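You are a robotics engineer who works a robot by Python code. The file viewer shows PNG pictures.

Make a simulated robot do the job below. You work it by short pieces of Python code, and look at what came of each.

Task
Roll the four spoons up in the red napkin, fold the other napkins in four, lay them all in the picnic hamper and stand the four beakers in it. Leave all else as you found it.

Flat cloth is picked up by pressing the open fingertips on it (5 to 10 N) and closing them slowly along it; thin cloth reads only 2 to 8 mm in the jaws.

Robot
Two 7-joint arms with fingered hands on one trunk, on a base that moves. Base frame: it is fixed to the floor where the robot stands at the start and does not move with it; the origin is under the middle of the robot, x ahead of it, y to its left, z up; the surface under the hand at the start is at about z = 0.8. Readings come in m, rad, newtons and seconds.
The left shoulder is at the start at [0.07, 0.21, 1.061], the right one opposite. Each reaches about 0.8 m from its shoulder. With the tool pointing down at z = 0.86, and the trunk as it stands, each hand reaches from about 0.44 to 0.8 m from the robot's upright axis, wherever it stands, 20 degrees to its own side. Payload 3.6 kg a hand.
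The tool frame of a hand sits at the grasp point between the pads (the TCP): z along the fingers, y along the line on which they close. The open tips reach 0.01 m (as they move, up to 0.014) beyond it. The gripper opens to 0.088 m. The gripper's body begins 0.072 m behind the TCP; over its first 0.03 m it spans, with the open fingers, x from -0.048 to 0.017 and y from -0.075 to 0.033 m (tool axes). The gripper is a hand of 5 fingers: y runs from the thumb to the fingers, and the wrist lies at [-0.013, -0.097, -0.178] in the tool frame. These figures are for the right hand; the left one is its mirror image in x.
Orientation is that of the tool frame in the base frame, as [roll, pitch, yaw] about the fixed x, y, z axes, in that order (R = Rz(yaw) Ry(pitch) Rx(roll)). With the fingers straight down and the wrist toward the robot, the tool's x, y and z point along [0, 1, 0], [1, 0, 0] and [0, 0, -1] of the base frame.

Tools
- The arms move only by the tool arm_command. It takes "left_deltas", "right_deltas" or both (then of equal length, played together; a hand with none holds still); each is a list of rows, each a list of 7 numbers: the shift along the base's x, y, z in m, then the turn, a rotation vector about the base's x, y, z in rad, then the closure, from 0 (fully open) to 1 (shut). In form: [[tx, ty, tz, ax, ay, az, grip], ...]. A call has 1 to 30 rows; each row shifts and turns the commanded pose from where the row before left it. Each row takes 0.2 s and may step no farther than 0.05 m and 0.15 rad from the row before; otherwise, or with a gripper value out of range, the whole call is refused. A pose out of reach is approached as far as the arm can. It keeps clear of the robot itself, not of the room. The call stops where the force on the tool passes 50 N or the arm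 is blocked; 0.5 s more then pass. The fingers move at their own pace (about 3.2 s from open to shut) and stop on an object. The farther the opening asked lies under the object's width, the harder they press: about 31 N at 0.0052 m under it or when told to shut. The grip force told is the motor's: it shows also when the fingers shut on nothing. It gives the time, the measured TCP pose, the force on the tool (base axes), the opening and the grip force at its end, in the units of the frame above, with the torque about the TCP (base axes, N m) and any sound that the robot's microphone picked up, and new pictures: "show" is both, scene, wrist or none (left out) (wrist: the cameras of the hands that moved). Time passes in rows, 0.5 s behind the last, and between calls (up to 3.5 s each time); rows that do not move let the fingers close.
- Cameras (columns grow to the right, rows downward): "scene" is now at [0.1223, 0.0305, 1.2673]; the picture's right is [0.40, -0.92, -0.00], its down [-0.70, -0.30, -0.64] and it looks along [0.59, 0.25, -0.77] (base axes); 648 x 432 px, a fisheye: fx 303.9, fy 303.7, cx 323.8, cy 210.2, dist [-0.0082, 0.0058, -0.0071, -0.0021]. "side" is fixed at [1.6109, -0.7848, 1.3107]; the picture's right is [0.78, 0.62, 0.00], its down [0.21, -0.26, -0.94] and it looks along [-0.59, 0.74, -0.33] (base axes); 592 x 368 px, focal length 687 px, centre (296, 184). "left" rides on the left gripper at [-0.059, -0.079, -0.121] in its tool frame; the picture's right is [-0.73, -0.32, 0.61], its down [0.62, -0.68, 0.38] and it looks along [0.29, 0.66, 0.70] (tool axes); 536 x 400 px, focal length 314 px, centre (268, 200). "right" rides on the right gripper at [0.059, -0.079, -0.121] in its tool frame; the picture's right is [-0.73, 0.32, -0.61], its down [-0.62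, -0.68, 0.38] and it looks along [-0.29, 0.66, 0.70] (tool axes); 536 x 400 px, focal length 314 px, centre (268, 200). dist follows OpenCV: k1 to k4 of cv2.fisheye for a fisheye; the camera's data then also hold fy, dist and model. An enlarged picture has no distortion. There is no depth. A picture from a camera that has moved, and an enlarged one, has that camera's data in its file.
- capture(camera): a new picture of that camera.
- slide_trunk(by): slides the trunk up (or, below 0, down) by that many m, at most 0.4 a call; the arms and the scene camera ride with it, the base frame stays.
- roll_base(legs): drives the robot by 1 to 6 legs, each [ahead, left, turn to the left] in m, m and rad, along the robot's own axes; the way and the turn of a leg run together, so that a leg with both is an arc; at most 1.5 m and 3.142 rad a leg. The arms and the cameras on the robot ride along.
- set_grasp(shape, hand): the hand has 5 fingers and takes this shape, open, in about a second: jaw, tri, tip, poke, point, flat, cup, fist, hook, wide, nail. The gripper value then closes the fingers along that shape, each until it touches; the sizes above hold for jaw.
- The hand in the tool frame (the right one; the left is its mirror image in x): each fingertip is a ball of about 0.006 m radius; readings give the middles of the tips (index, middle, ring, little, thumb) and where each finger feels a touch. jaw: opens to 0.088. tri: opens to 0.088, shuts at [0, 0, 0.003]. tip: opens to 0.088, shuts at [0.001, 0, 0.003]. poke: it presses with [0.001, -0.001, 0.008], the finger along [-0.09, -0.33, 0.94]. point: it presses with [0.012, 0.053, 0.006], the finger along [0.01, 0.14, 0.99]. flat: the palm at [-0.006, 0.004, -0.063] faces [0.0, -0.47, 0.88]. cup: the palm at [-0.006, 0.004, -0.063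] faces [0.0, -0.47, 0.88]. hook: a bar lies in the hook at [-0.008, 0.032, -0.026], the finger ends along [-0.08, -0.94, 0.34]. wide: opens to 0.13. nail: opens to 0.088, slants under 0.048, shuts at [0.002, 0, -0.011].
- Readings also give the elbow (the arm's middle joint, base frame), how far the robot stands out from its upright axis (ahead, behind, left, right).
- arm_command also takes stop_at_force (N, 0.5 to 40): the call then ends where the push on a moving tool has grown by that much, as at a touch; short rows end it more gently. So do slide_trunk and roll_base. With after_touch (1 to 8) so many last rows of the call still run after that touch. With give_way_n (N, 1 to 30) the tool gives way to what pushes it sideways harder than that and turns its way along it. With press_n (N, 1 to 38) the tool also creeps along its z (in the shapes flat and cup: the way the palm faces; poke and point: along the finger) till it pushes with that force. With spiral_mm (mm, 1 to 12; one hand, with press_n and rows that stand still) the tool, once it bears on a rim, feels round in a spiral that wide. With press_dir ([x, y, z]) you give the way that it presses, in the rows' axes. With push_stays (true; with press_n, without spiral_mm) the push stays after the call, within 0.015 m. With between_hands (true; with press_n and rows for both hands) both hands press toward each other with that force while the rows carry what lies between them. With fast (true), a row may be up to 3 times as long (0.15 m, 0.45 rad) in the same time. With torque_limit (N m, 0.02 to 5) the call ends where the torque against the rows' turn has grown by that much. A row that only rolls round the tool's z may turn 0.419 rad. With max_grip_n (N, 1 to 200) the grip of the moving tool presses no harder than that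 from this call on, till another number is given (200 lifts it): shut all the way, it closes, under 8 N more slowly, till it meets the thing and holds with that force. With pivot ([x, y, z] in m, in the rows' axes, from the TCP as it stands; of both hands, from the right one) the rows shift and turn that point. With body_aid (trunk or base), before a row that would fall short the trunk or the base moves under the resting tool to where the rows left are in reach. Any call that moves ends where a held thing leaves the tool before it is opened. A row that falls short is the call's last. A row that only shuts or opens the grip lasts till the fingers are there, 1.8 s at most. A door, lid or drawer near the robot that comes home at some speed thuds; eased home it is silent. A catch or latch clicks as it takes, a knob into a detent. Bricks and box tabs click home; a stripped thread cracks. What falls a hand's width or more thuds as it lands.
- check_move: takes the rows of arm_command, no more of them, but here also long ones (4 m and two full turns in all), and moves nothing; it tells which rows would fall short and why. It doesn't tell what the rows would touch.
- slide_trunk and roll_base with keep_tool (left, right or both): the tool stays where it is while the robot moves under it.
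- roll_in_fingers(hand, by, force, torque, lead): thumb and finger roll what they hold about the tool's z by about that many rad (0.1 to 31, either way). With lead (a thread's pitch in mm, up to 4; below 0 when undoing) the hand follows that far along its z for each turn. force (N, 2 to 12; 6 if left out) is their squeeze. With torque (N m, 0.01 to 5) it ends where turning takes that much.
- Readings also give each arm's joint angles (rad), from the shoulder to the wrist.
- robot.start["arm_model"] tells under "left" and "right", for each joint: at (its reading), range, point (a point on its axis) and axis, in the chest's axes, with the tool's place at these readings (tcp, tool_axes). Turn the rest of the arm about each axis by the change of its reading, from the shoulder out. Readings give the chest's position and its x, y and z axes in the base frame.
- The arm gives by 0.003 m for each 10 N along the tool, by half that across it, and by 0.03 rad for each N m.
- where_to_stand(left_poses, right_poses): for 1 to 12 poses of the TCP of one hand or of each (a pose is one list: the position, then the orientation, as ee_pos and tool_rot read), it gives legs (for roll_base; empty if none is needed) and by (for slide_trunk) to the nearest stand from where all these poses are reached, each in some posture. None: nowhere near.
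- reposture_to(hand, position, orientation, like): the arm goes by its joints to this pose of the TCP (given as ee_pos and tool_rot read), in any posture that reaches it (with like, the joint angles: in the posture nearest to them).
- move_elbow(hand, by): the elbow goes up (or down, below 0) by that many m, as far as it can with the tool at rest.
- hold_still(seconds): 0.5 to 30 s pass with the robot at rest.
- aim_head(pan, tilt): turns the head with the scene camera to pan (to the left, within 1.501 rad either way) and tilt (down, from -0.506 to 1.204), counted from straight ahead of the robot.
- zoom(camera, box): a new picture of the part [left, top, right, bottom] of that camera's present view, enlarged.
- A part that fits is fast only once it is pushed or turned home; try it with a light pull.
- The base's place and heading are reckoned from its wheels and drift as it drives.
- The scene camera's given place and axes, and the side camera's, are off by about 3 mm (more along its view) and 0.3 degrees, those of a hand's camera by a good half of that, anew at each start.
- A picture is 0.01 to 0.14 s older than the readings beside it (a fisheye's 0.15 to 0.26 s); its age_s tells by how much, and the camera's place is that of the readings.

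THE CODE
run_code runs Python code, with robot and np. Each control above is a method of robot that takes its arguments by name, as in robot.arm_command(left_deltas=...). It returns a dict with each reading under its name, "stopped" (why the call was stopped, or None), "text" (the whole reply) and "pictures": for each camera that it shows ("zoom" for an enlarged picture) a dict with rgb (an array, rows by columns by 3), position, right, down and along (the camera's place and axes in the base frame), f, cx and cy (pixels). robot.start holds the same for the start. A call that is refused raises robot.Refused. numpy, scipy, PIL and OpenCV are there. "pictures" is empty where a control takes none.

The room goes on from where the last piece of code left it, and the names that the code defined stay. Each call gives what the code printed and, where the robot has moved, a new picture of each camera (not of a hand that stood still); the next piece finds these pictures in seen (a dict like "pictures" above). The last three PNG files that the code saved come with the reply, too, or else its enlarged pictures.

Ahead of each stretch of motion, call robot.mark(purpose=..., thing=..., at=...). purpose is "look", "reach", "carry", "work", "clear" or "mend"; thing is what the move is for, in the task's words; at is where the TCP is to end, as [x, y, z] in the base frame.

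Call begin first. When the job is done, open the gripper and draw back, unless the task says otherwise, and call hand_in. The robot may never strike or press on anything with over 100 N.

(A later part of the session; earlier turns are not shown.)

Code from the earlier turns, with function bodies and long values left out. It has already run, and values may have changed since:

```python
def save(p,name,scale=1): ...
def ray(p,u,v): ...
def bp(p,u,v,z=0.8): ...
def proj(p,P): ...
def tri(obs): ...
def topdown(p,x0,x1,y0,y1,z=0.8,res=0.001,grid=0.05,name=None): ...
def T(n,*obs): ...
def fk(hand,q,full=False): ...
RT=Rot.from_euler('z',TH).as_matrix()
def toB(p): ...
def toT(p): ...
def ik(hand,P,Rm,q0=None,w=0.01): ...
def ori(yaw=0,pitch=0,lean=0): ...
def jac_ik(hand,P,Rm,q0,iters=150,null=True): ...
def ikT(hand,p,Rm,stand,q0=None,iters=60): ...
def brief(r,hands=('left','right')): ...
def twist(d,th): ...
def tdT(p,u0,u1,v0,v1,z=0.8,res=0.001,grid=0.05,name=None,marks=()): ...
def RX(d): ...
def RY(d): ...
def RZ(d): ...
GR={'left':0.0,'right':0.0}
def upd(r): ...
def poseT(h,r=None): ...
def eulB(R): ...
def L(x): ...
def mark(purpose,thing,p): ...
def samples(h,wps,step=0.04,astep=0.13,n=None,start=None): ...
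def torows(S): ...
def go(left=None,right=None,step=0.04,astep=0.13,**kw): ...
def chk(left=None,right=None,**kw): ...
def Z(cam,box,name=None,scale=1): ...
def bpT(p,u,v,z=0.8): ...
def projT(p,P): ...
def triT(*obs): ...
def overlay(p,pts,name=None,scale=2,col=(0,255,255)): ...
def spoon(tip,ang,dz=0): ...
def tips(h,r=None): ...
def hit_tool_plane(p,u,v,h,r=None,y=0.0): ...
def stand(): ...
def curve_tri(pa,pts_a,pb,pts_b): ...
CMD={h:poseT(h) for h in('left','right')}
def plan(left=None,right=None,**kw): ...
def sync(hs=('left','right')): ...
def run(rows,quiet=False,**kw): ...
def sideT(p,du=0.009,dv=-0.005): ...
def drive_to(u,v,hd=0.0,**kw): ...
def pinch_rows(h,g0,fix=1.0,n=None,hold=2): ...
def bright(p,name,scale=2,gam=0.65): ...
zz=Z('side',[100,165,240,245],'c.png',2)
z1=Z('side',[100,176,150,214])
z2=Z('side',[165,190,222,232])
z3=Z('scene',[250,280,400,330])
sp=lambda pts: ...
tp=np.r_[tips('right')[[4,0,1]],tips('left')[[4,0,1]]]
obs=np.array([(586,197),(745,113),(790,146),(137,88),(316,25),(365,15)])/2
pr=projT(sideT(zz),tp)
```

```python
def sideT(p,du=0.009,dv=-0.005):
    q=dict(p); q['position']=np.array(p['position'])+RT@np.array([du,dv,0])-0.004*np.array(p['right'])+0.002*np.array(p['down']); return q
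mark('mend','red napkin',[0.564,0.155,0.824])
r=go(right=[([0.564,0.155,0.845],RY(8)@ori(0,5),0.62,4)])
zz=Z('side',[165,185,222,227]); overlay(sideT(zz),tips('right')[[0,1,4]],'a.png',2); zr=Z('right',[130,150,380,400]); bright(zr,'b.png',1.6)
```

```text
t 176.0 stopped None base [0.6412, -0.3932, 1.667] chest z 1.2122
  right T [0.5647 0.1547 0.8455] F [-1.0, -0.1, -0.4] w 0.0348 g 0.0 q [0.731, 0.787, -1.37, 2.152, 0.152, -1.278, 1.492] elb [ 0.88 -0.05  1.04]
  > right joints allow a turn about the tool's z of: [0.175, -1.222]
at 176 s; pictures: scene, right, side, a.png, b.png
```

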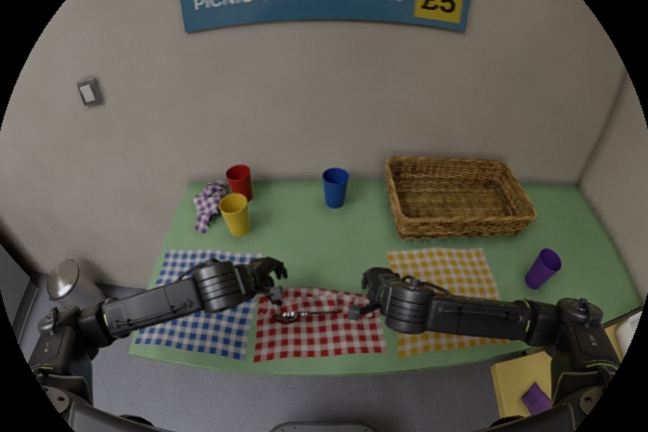

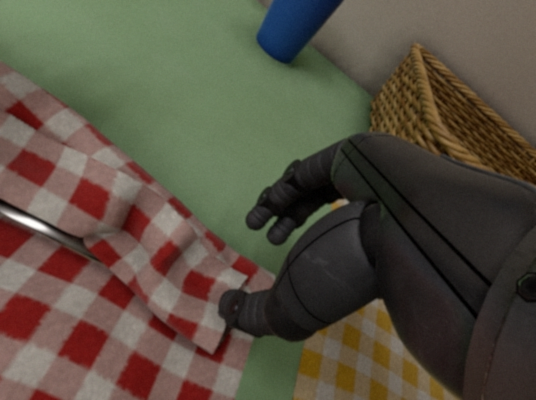

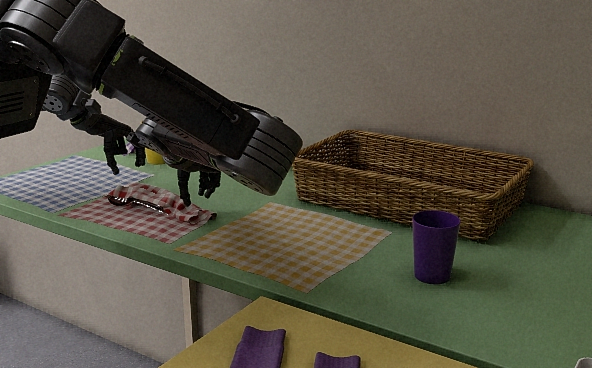

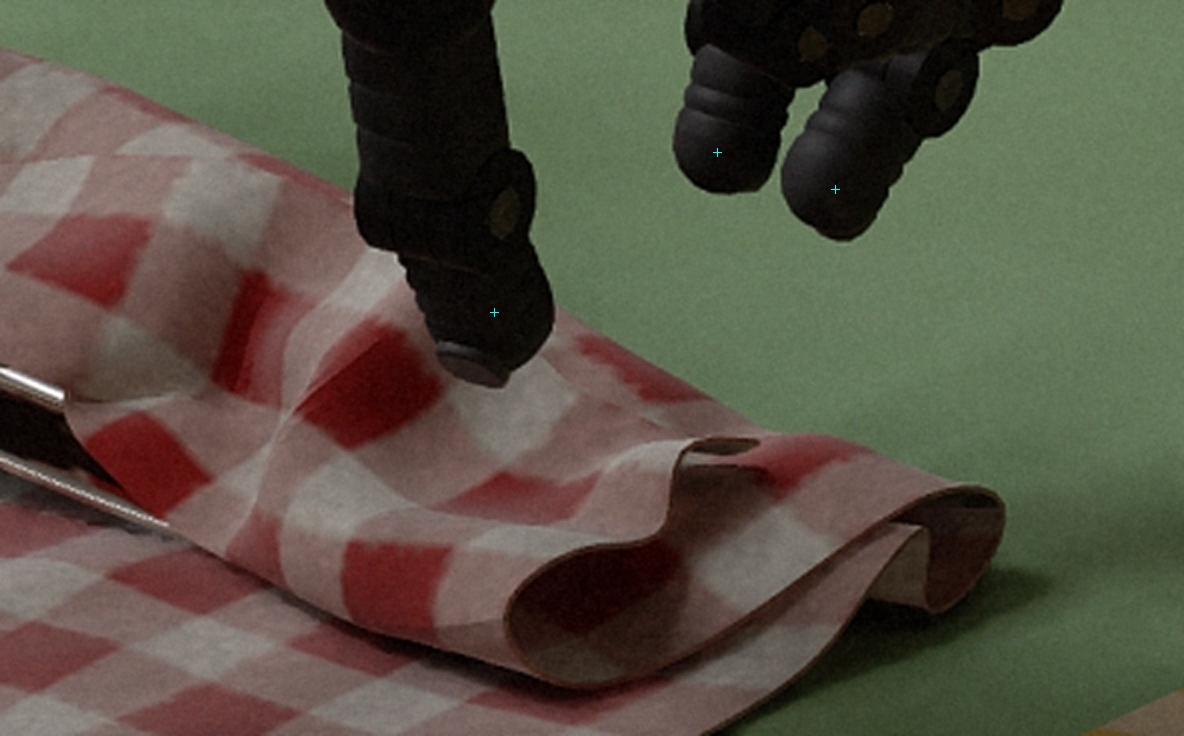

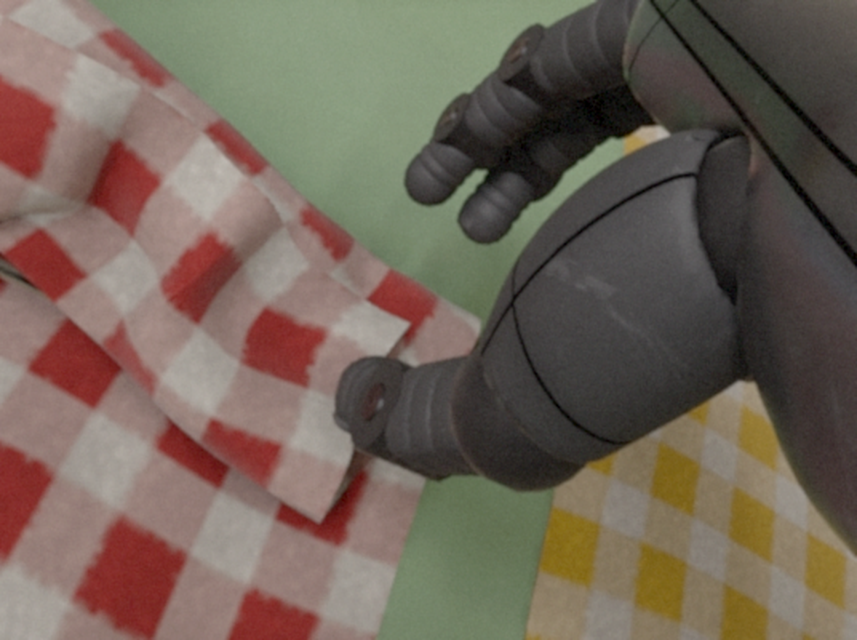

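```python
s_=sideT(zz)
print('corner',triT((s_,762/2,442/2),(zr,409/1.6,323/1.6)))
print('loop front',triT((s_,505/2,620/2),(zr,320/1.6,522/1.6)))
print('step',triT((s_,668/2,520/2),(zr,358/1.6,440/1.6)))
print('back fold end',triT((s_,1003/2,505/2),(zr,480/1.6,325/1.6)))
print('edge pt',triT((s_,590/2,385/2),(zr,330/1.6,272/1.6)))
```

```text
corner (array([0.573 , 0.1632, 0.8174]), array([0.0008, 0.0008]))
loop front (array([0.573 , 0.1201, 0.811 ]), array([0.0009, 0.0009]))
step (array([0.5755, 0.1395, 0.8143]), array([0.0046, 0.0046]))
back fold end (array([0.5936, 0.1793, 0.8089]), array([0.001, 0.001]))
edge pt (array([0.5508, 0.1608, 0.8207]), array([0.0001, 0.0001]))
at 176 s; pictures: none, as the robot has not moved
```

```python
Rr=RY(4)@ori(0,6)
r=go(right=[([0.565,0.127,0.838],Rr,0.66,3),([0.565,0.127,0.8148],Rr,0.66,3),([0.565,0.130,0.8148],Rr,1.0,6),(None,None,1.0,2)],max_grip_n=20)
zz=Z('side',[160,185,222,227]); bright(zz,'a.png',1.6,0.8); zr=Z('right',[130,150,380,400]); bright(zr,'b.png',1.2)
```

```text
t 180.1 stopped None base [0.6412, -0.3932, 1.667] chest z 1.2117
  right T [0.5649 0.1298 0.8151] F [0.1, -0.1, -0.4] w 0.0057 g 20.0 q [0.67, 0.759, -1.443, 2.145, 0.007, -1.33, 1.529] elb [ 0.87 -0.06  1.02]
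  > right joints allow a turn about the tool's z of: [0.0, -1.396]
at 181 s; pictures: scene, right, side, a.png, b.png
```

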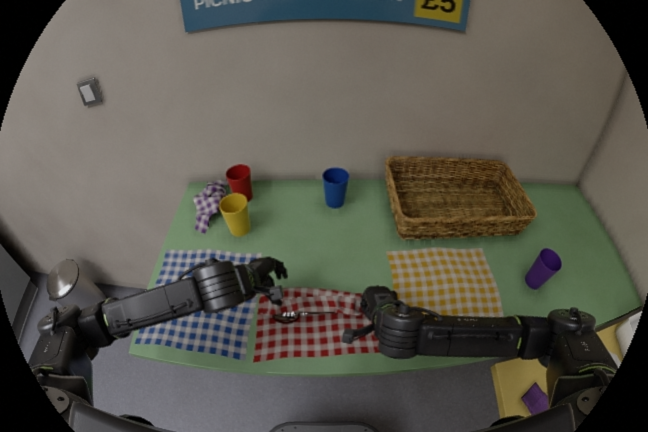

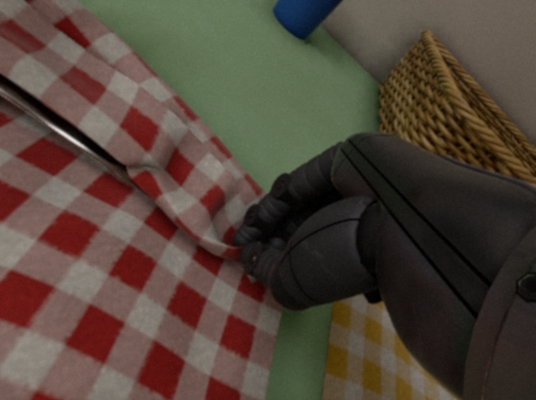

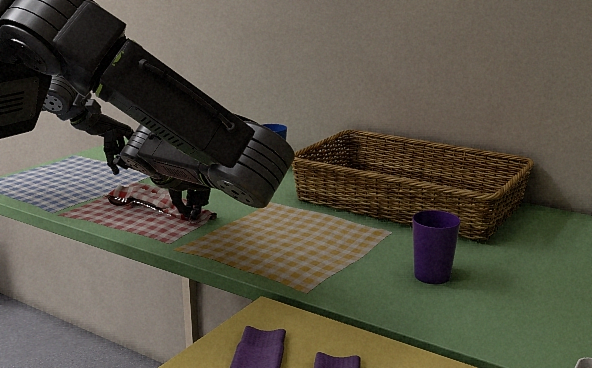

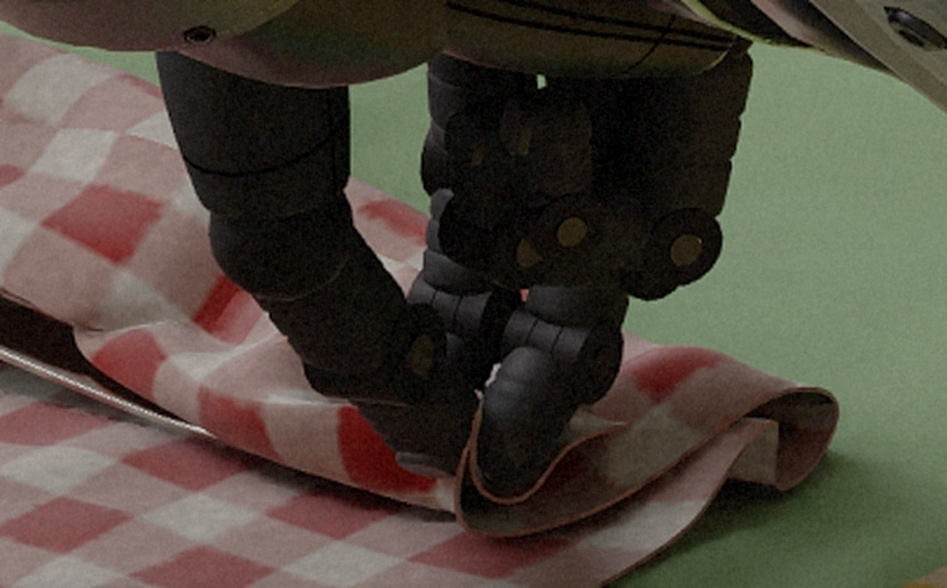

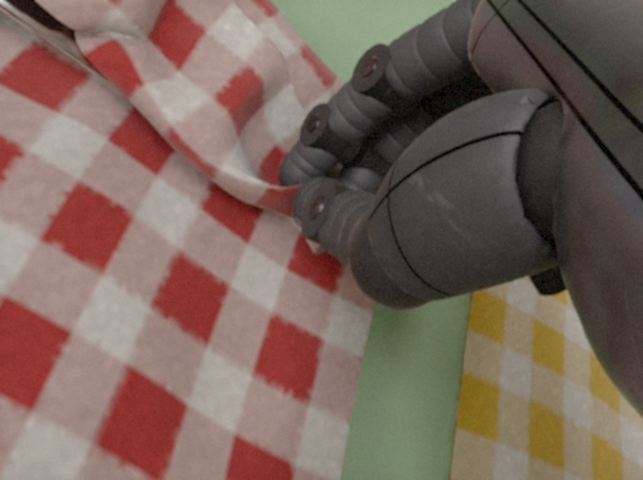

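```python
Rl=RY(-5)@ori(0,35)
W=[([0.342,0.122,0.855],Rl,0.66,5),([0.341,0.121,0.824],Rl,0.66,3),([0.341,0.131,0.823],Rl,0.70,2),([0.341,0.133,0.823],Rl,1.0,5),(None,None,1.0,2)]
rows=plan(W); t=robot.check_move(**rows)['text']; print(t)
mark('mend','red napkin',[0.341,0.133,0.823])
if 'every row' in t:
    r=run(rows,max_grip_n=20)
    zz=Z('side',[95,165,155,215]); bright(zz,'a.png',1.6,0.8); zl=Z('left',[156,150,406,400]); bright(zl,'b.png',1.2)
```

```text
every row is in reach
left fingertips at the last pose, as now bent (base frame): [[0.477, 0.041, 0.84], [0.462, 0.039, 0.838], [0.452, -0.021, 0.856], [0.442, -0.026, 0.859], [0.477, -0.012, 0.803]]
t 184.0 stopped stopped in row 9 (right hand): the held thing left the tool; the commanded pose is now the measured one base [0.6412, -0.3932, 1.667] chest z 1.2112
  left T [0.341  0.1248 0.8233] F [3.0, 1.7, 0.6] w 0.0292 g 0.0 q [0.183, 0.803, -1.215, 2.117, -0.862, -1.161, 1.709] elb [ 0.06 -0.17  0.98]
  > left joints allow a turn about the tool's z of: [2.094, -1.222]
  > stopped in row 9 (right hand): the held thing left the tool; the commanded pose is now the measured one
at 184 s; pictures: scene, right, left, side, a.png, b.png
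```

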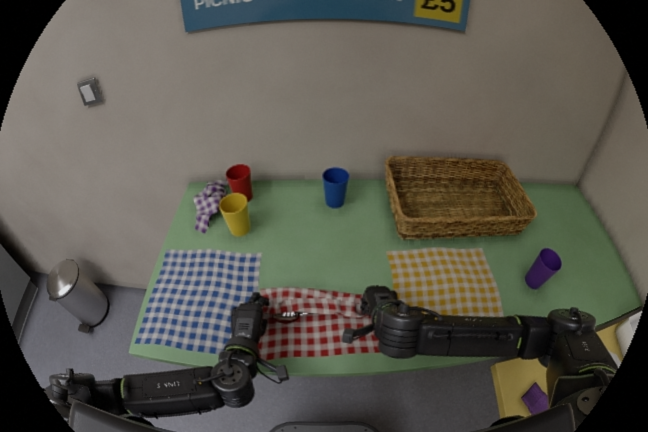

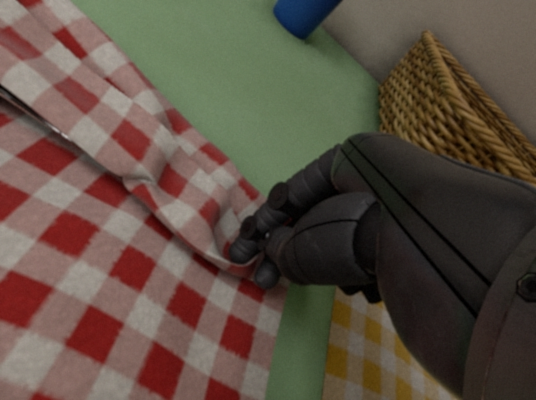

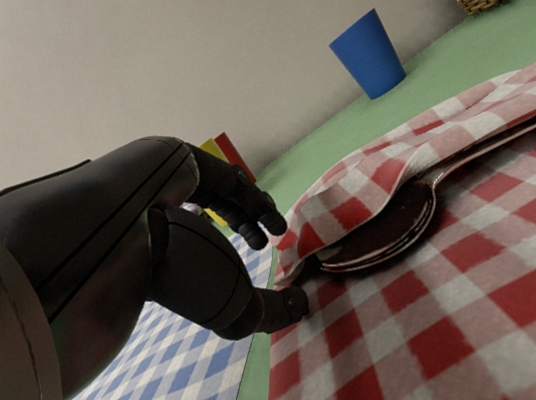

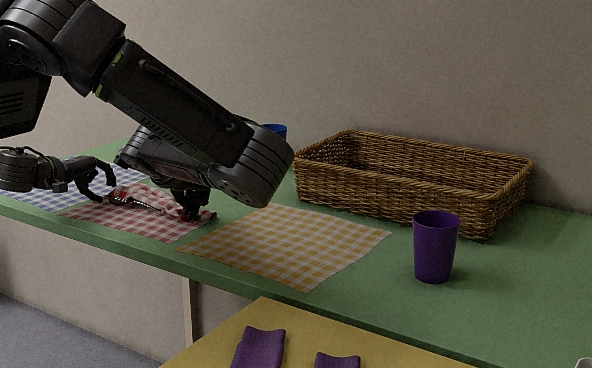

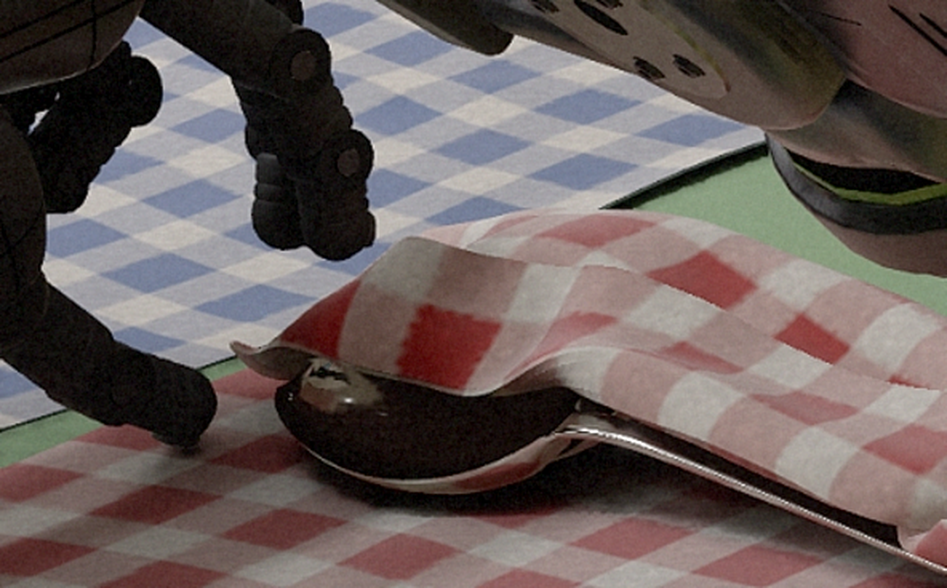

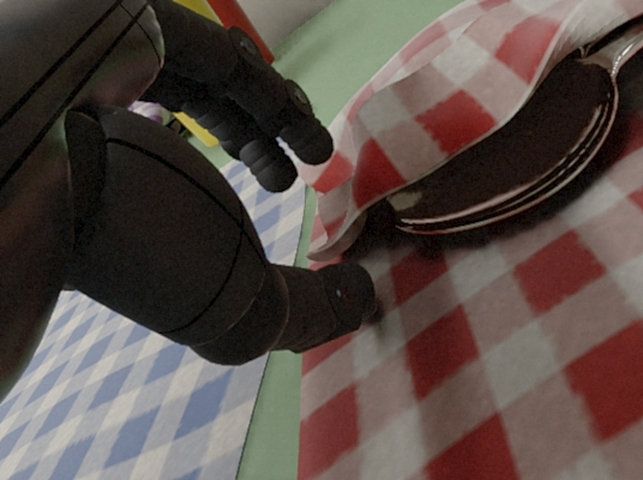

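```python
print(r['right_fingertips'],r['right_gripper_width'],r['right_grasp_force'])
zz2=Z('side',[160,185,222,227]); bright(zz2,'a.png',1.6,0.8); zr=Z('right',[180,190,330,340]); bright(zr,'b.png',1.6,0.55)
s_=sideT(zz); print(triT((s_,232/1.6,345/1.6),(zl,308/1.2,257/1.2)),tips('left')[[0,1,4]])
```

```text
[[0.008, -0.0011, 0.0004], [-0.0083, -0.0049, -0.0025], [-0.0211, -0.0027, -0.0548], [-0.0306, -0.0047, -0.0592], [0.0008, 0.0152, -0.0052]] 0.0 19.7
(array([0.3266, 0.1349, 0.8091]), array([0.0006, 0.0006])) [[0.3475 0.1434 0.8325]
 [0.3336 0.1436 0.8323]
 [0.3425 0.1087 0.8099]]
at 184 s; pictures: a.png, b.png
```

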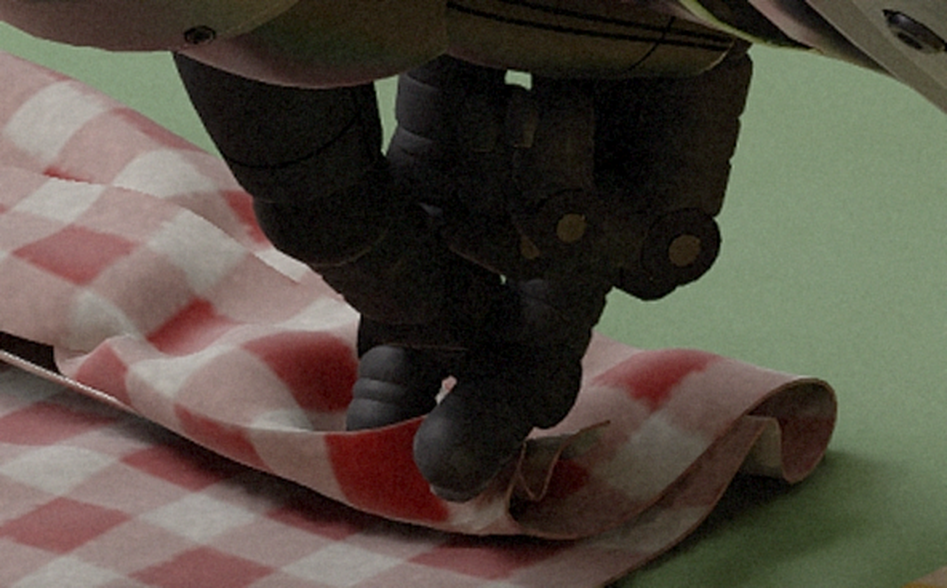

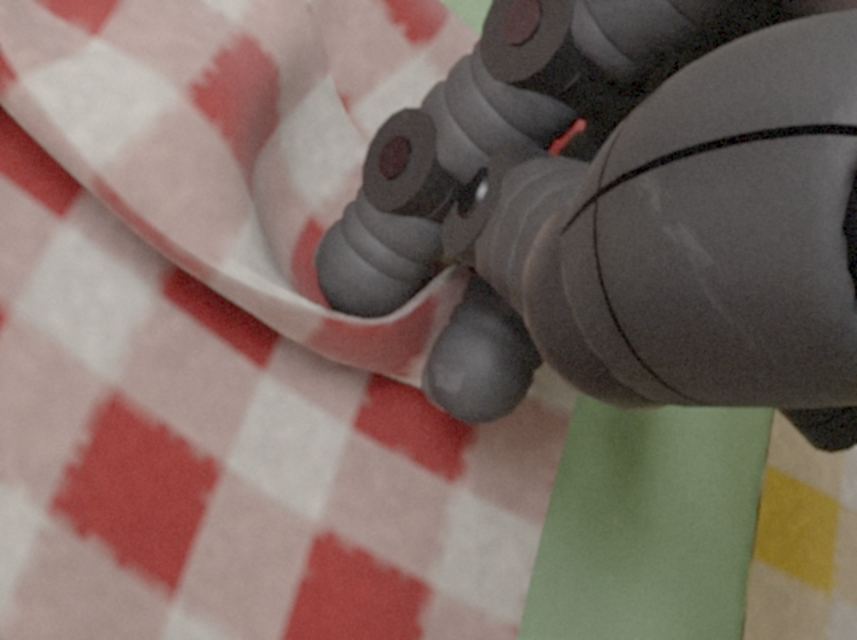

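```python
sync()
r=go(left=[([0.342,0.137,0.8215],None,0.72,3),([0.342,0.137,0.8215],None,1.0,5),(None,None,1.0,2)],max_grip_n=10); print(r['left_fingertips'])
mark('mend','red napkin',[0.342,0.25,0.815])
r=go(left=[([0.342,0.15,0.858],RY(-5)@ori(0,25),1,4)],right=[([0.565,0.15,0.858],RY(4)@ori(0,0),1,4)],max_grip_n=10)
zz=Z('side',[95,150,235,235]); bright(zz,'a.png',2,0.8)
```

```text
t 188.4 stopped None base [0.6412, -0.3932, 1.667] chest z 1.2112
  left T [0.3416 0.1368 0.8214] F [3.6, 0.9, 0.4] w 0.0043 g 10.2 q [0.202, 0.789, -1.201, 2.087, -0.841, -1.14, 1.705] elb [ 0.06 -0.16  0.98]
  > left joints allow a turn about the tool's z of: [2.094, -1.222]
[[-0.0078, 0.0072, 0.0017], [0.0079, 0.0033, 0.0012], [0.0207, -0.0058, -0.0541], [0.0309, -0.005, -0.0587], [-0.0006, -0.0025, -0.0007]]
t 190.0 stopped None base [0.6412, -0.3932, 1.667] chest z 1.2112
  left T [0.3421 0.1503 0.8583] F [2.2, 0.1, 0.8] w 0.0027 g 10.4 q [0.321, 0.817, -1.129, 2.232, -0.428, -1.22, 1.463] elb [ 0.05 -0.13  1.  ]
  right T [0.5647 0.15   0.858 ] F [-0.3, 0.3, -0.8] w 0.0 g 2.9 q [0.785, 0.754, -1.346, 2.164, 0.3, -1.396, 1.41] elb [ 0.87 -0.04  1.04]
  > left joints allow a turn about the tool's z of: [1.745, -0.873]
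  > right joints allow a turn about the tool's z of: [0.0, -4.189]
at 190 s; pictures: scene, right, left, side, a.png
```

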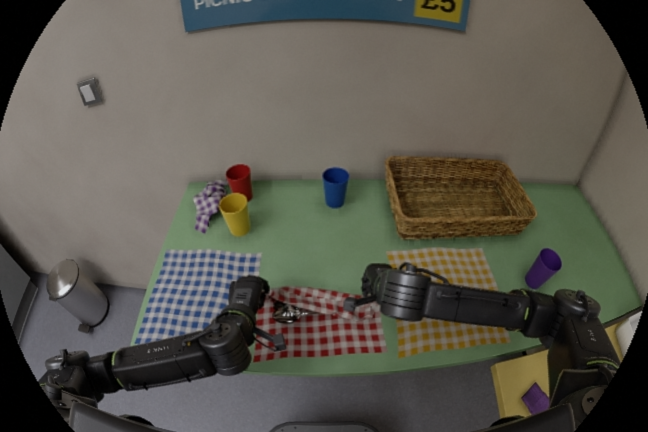

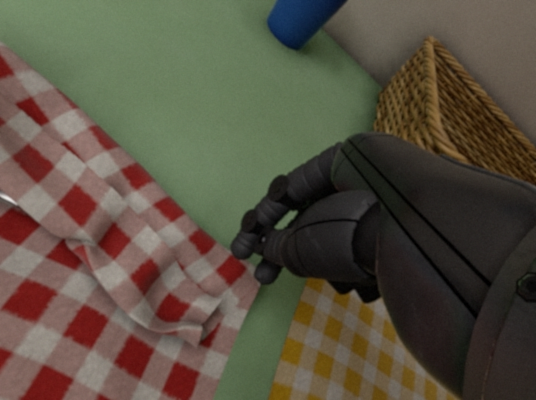

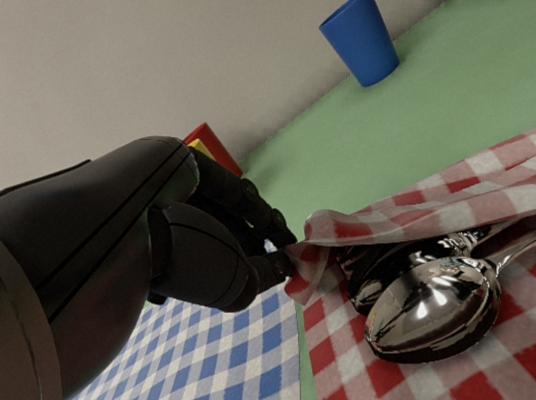

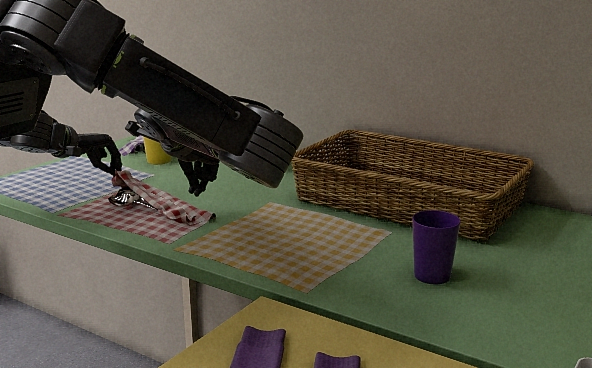

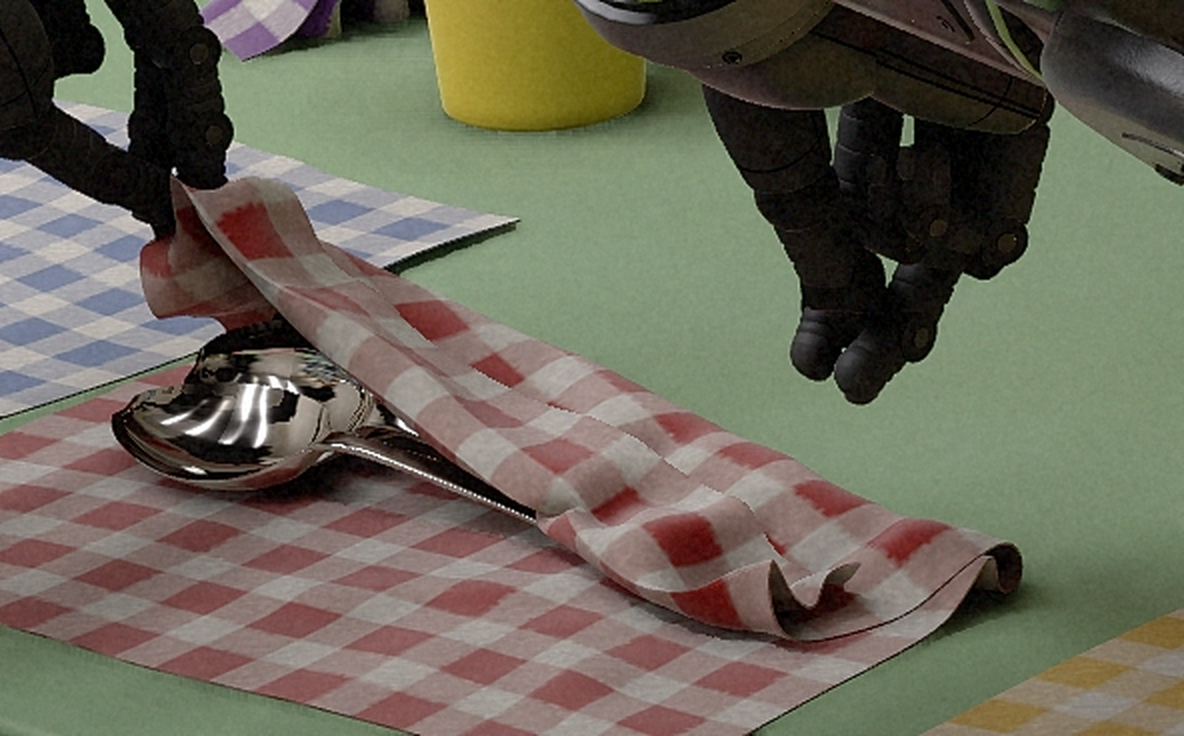

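```python
r=upd(robot.set_grasp(shape='jaw',hand='right')); GR['right']=0; print(r['right_fingertips'])
r=go(right=[([0.563,0.131,0.84],RY(2)@ori(0,3),0.62,10)]); print(r['right_fingertips'])
zz=Z('side',[160,185,222,227]); overlay(sideT(zz),tips('right')[[0,1,2,4]],'a.png',1.6); zr=Z('right',[130,150,380,400]); bright(zr,'b.png',1.2)
```

```text
[[0.0075, 0.0483, 0.0024], [-0.012, 0.0466, 0.0039], [-0.0235, 0.0461, 0.0008], [-0.0373, 0.039, -0.0118], [-0.0023, -0.0485, 0.0007]]
t 194.8 stopped None base [0.6412, -0.3932, 1.667] chest z 1.211
  right T [0.5625 0.1314 0.8404] F [-0.3, 0.1, -0.9] w 0.0332 g 0.0 q [0.916, 0.75, -1.613, 2.19, 0.183, -1.408, 1.604] elb [ 0.87 -0.02  1.06]
  > right joints allow a turn about the tool's z of: [0.0, -1.396]
[[0.0057, 0.0226, 0.0033], [-0.0088, 0.0228, 0.0032], [-0.0231, 0.0221, -0.0001], [-0.0357, 0.0251, -0.0098], [-0.0003, -0.0231, 0.0024]]
at 195 s; pictures: scene, right, side, a.png, b.png
```

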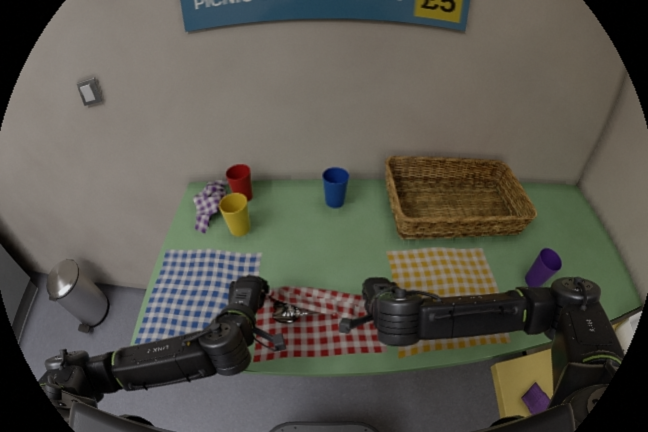

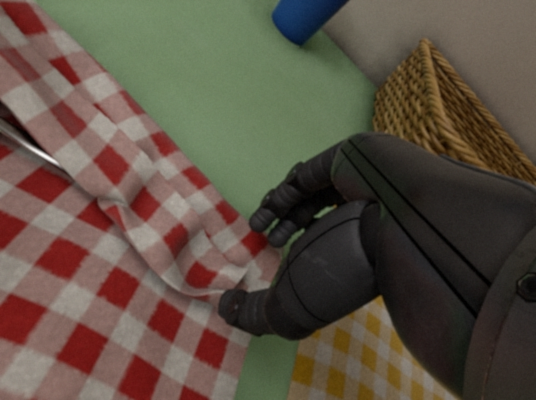

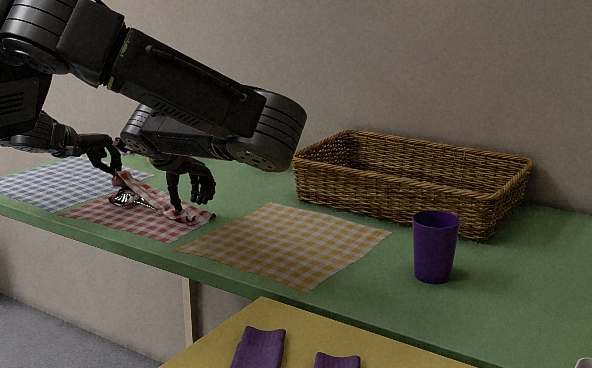

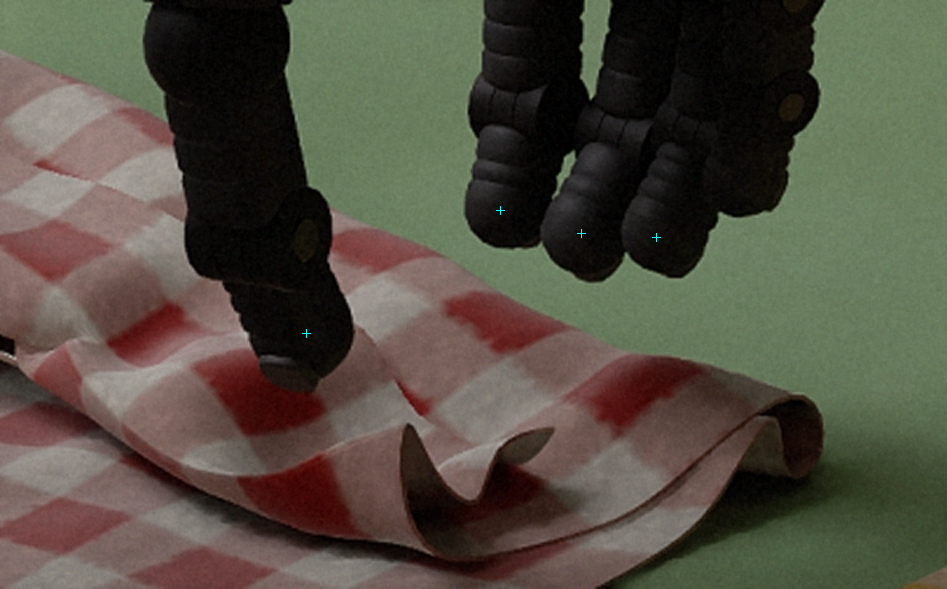

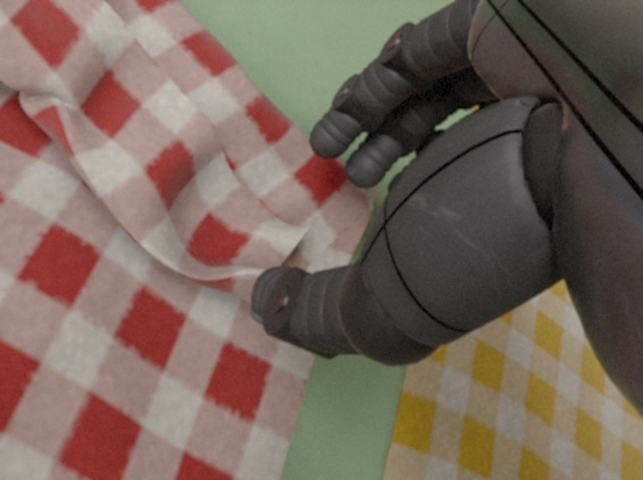

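```python
s_=sideT(zz); ap=triT((s_,408/1.6,425/1.6),(zr,265/1.2,268/1.2)); print(ap,triT((s_,555/1.6,430/1.6),(zr,308/1.2,228/1.2)))
a=ap[0]
r=go(right=[([a[0]-0.009,a[1]+0.002,0.8145],None,0.68,3),(None,None,1.0,6),(None,None,1.0,2)],max_grip_n=12); print(r['right_fingertips'])
r=go(right=[([0.560,0.15,0.858],None,1,4)])
zz=Z('side',[95,150,235,235]); bright(zz,'a.png',2,0.8)
```

```text
(array([0.5638, 0.1235, 0.8173]), array([0.0019, 0.0019])) (array([0.5727, 0.1442, 0.8121]), array([0.001, 0.001]))
t 198.2 stopped None base [0.6412, -0.3932, 1.667] chest z 1.211
  right T [0.5545 0.1252 0.8152] F [-0.7, -0.2, 0.0] w 0.007 g 12.8 q [0.864, 0.712, -1.635, 2.135, 0.119, -1.389, 1.628] elb [ 0.86 -0.03  1.05]
  > right joints allow a turn about the tool's z of: [0.0, -1.396]
[[0.0055, 0.0093, 0.0028], [-0.0087, 0.0072, 0.0017], [-0.0232, 0.0053, 0.0002], [-0.0356, 0.0073, -0.0097], [0.0018, -0.0018, 0.0002]]
t 199.8 stopped None base [0.6412, -0.3932, 1.667] chest z 1.2112
  right T [0.56   0.1497 0.8588] F [-0.3, 0.0, -1.3] w 0.0041 g 12.1 q [0.977, 0.738, -1.588, 2.175, 0.264, -1.408, 1.574] elb [ 0.86 -0.01  1.07]
  > right joints allow a turn about the tool's z of: [0.0, -1.222]
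at 200 s; pictures: scene, right, side, a.png
```

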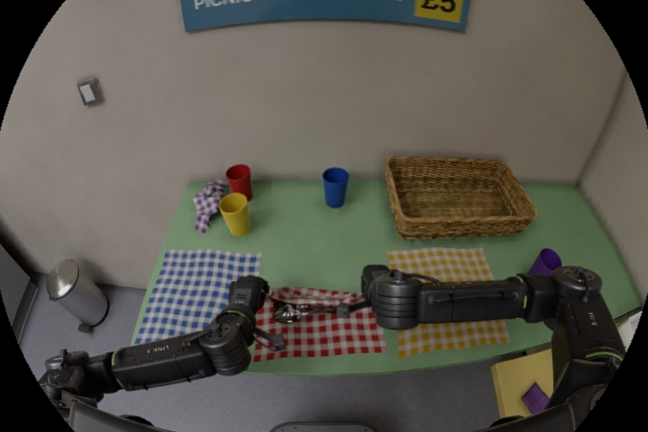

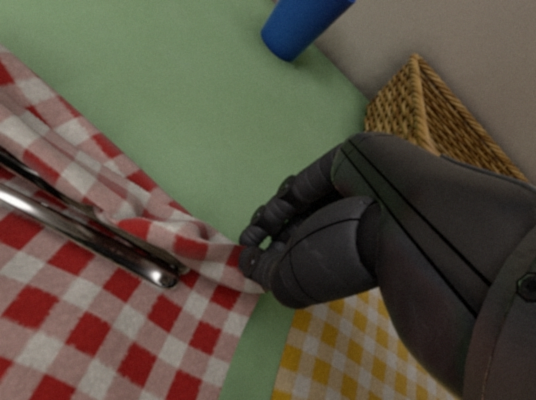

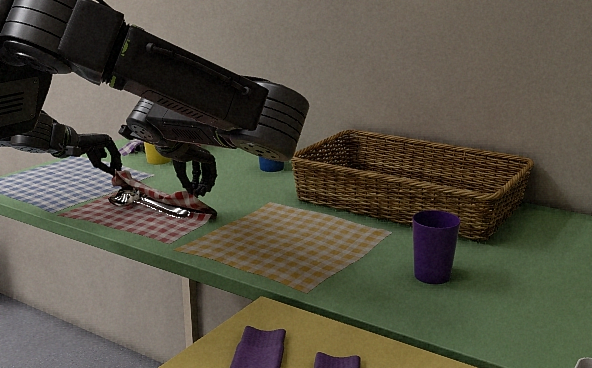

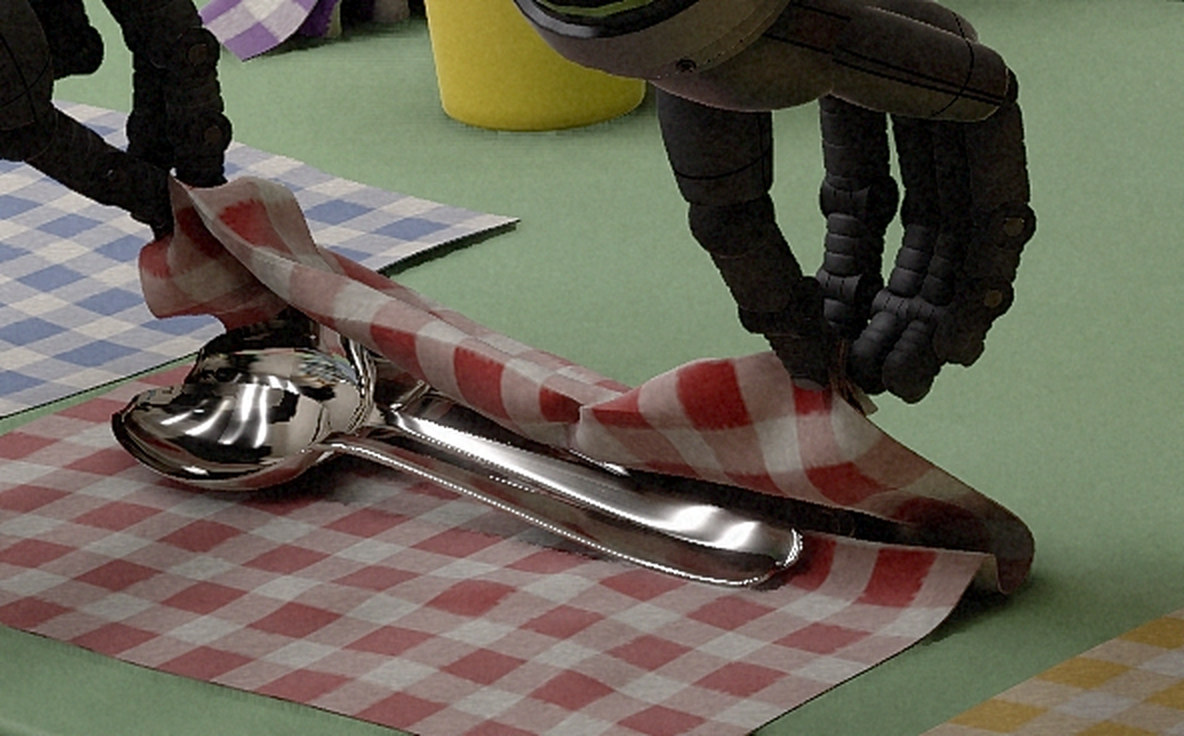

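```python
r=go(left=[([0.338,0.20,0.878],RY(-3)@ori(0,15),1,4),([0.336,0.245,0.852],ori(0,5),1,3),([0.335,0.262,0.828],ori(0,0),1,3)],right=[([0.572,0.205,0.885],ori(0,0),1,4),([0.582,0.255,0.858],ori(0,-3),1,3),([0.586,0.275,0.828],ori(0,-5),1,3)])
zz=Z('side',[95,150,275,250]); bright(zz,'a.png',2,0.8)
zs=Z('scene',[235,225,415,385]); tdT(zs,0.29,0.65,0.0,0.34,z=0.81,res=0.0005,grid=0.02,name='b.png');
```

```text
t 202.4 stopped None base [0.6412, -0.3932, 1.667] chest z 1.2109
  left T [0.3356 0.2614 0.8278] F [2.7, 0.1, 0.4] w 0.0022 g 10.0 q [0.714, 0.609, -1.075, 1.717, 0.358, -1.215, 1.018] elb [ 0.1  -0.03  1.02]
  right T [0.5858 0.2747 0.8287] F [-2.0, -0.3, -0.3] w 0.0038 g 12.3 q [1.164, 0.6, -1.627, 1.6, 0.658, -1.073, 1.272] elb [0.83 0.03 1.1 ]
  > left joints allow a turn about the tool's z of: [2.094, -0.349]
  > right joints allow a turn about the tool's z of: [1.571, -1.92]
at 202 s; pictures: scene, right, left, side, a.png, b.png
```

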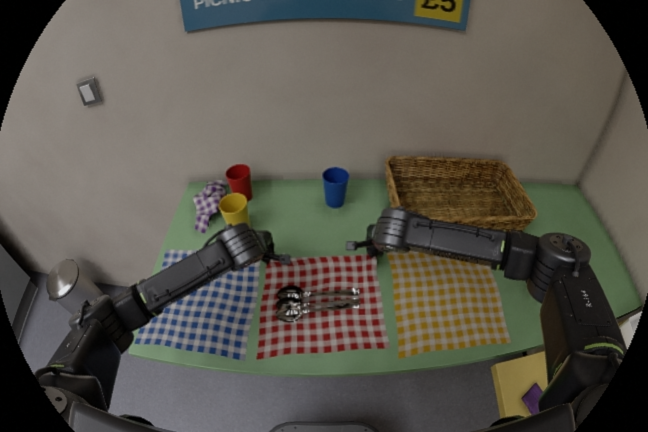

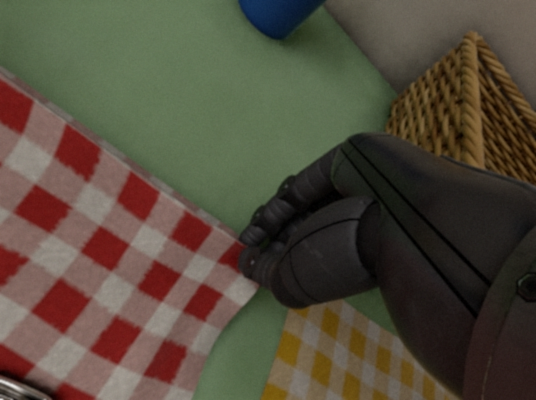

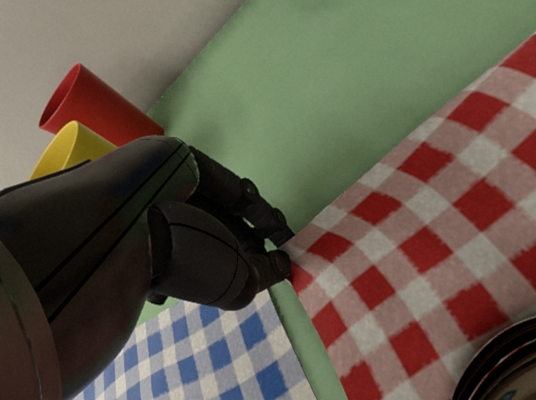

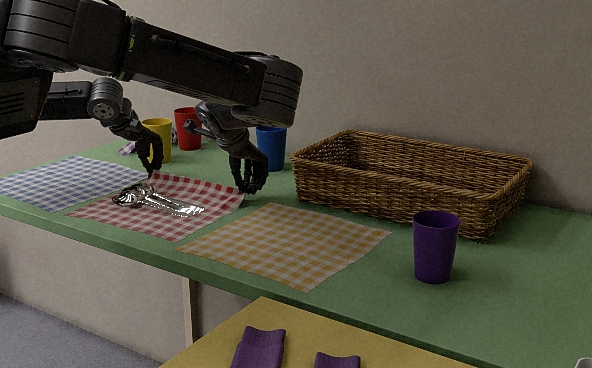

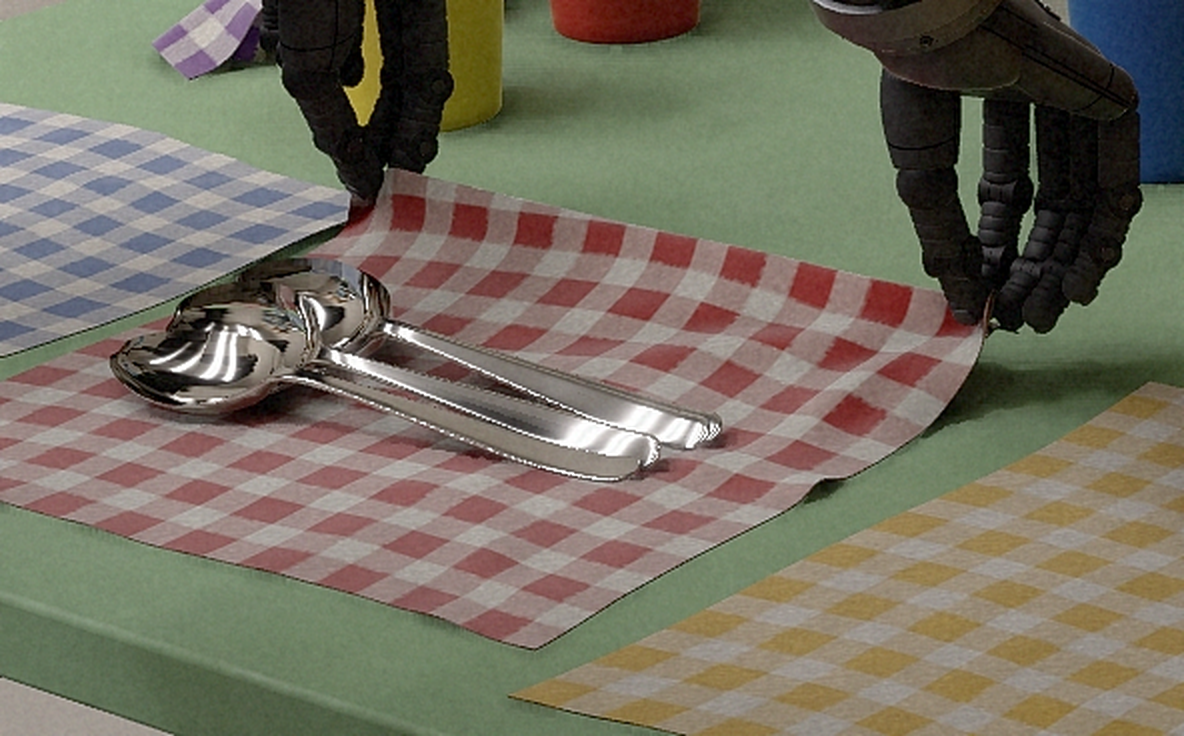

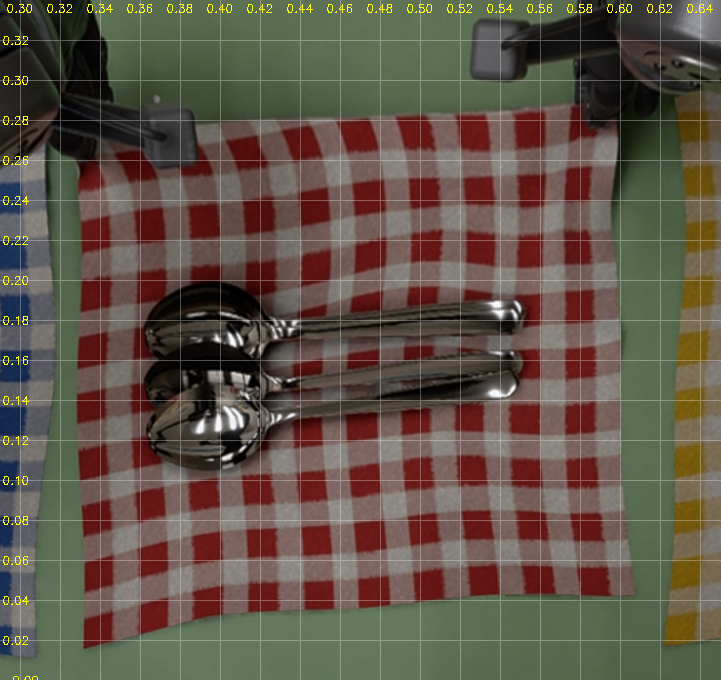

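```python
def open_rows(h,g1,fix=0.0,n=None,dz=0.0):
    n=n or int(round((1-g1)/0.06)); y=CMD[h][1][:,1].copy(); y[2]=0; y/=np.linalg.norm(y)
    d=RT@(-y*fix*(1-g1)*0.044/n+[0,0,dz/n])
    return [L(np.r_[d,0,0,0,1-(1-g1)*(i+1)/n]) for i in range(n)]
r=go(left=[([0.335,0.264,0.8135],ori(0,0),1,3)],right=[([0.586,0.278,0.8135],ori(0,0),1,3)])
r=run({'left_deltas':open_rows('left',0.6,-0.8),'right_deltas':open_rows('right',0.6,-0.8)})
mark('mend','spoons',[0.44,0.152,0.815])
r=go(left=[([0.338,0.28,0.85],None,0.5,2),([0.40,0.19,0.875],RY(-6)@ori(3,0),0.2,4),([0.436,0.152,0.855],RY(-4)@ori(4,0),0.15,3)],right=[([0.588,0.29,0.85],None,0.6,2),([0.64,0.22,0.91],ori(30,0),0.4,4),([0.65,0.12,0.91],ori(60,0),0.2,4)])
zz=Z('side',[95,150,275,250]); bright(zz,'a.png',1.6,0.8); zl=Z('left',[136,130,436,400]); bright(zl,'c.png',1.5)
zs=Z('scene',[235,225,415,385]); tdT(zs,0.29,0.65,0.0,0.34,z=0.81,res=0.0005,grid=0.02,name='b.png');
```

```text
t 203.6 stopped None base [0.6412, -0.3932, 1.667] chest z 1.2109
  left T [0.3354 0.264  0.8138] F [2.6, -0.2, 0.2] w 0.0022 g 10.0 q [0.7, 0.593, -1.08, 1.674, 0.34, -1.176, 1.016] elb [ 0.11 -0.03  1.01]
  right T [0.5855 0.2773 0.8147] F [-2.4, -0.2, -0.3] w 0.0043 g 12.1 q [1.114, 0.602, -1.634, 1.606, 0.504, -1.038, 1.356] elb [0.83 0.02 1.09]
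  > left joints allow a turn about the tool's z of: [2.094, -0.349]
  > right joints allow a turn about the tool's z of: [1.745, -0.698]
t 205.4 stopped None base [0.6412, -0.3932, 1.667] chest z 1.2109
  left T [0.3345 0.2776 0.8138] F [1.2, -0.7, 0.2] w 0.0343 g 0.0 q [0.721, 0.571, -1.075, 1.616, 0.356, -1.155, 0.988] elb [ 0.11 -0.03  1.02]
  right T [0.5861 0.2915 0.8143] F [-0.7, 0.0, -0.4] w 0.0335 g 0.1 q [1.121, 0.578, -1.625, 1.543, 0.529, -1.011, 1.319] elb [0.82 0.03 1.09]
  > left joints allow a turn about the tool's z of: [1.92, -0.349]
  > right joints allow a turn about the tool's z of: [1.571, -0.698]
t 208.8 stopped None base [0.6412, -0.3932, 1.667] chest z 1.2117
  left T [0.4356 0.1518 0.8552] F [0.9, -0.4, 0.1] w 0.0759 g 0.2 q [1.25, 0.503, -1.859, 2.056, 0.442, -1.41, 1.88] elb [0.13 0.05 1.12]
  right T [0.6505 0.1202 0.9106] F [-0.4, 0.6, -0.2] w 0.0713 g 0.1 q [1.382, 1.234, -1.801, 2.189, 1.309, -0.63, -0.056] elb [ 0.96 -0.09  1.18]
  > left joints allow a turn about the tool's z of: [1.396, -1.571]
  > right joints allow a turn about the tool's z of: [1.222, -3.142]
at 209 s; pictures: scene, right, left, side, a.png, c.png, b.png
```

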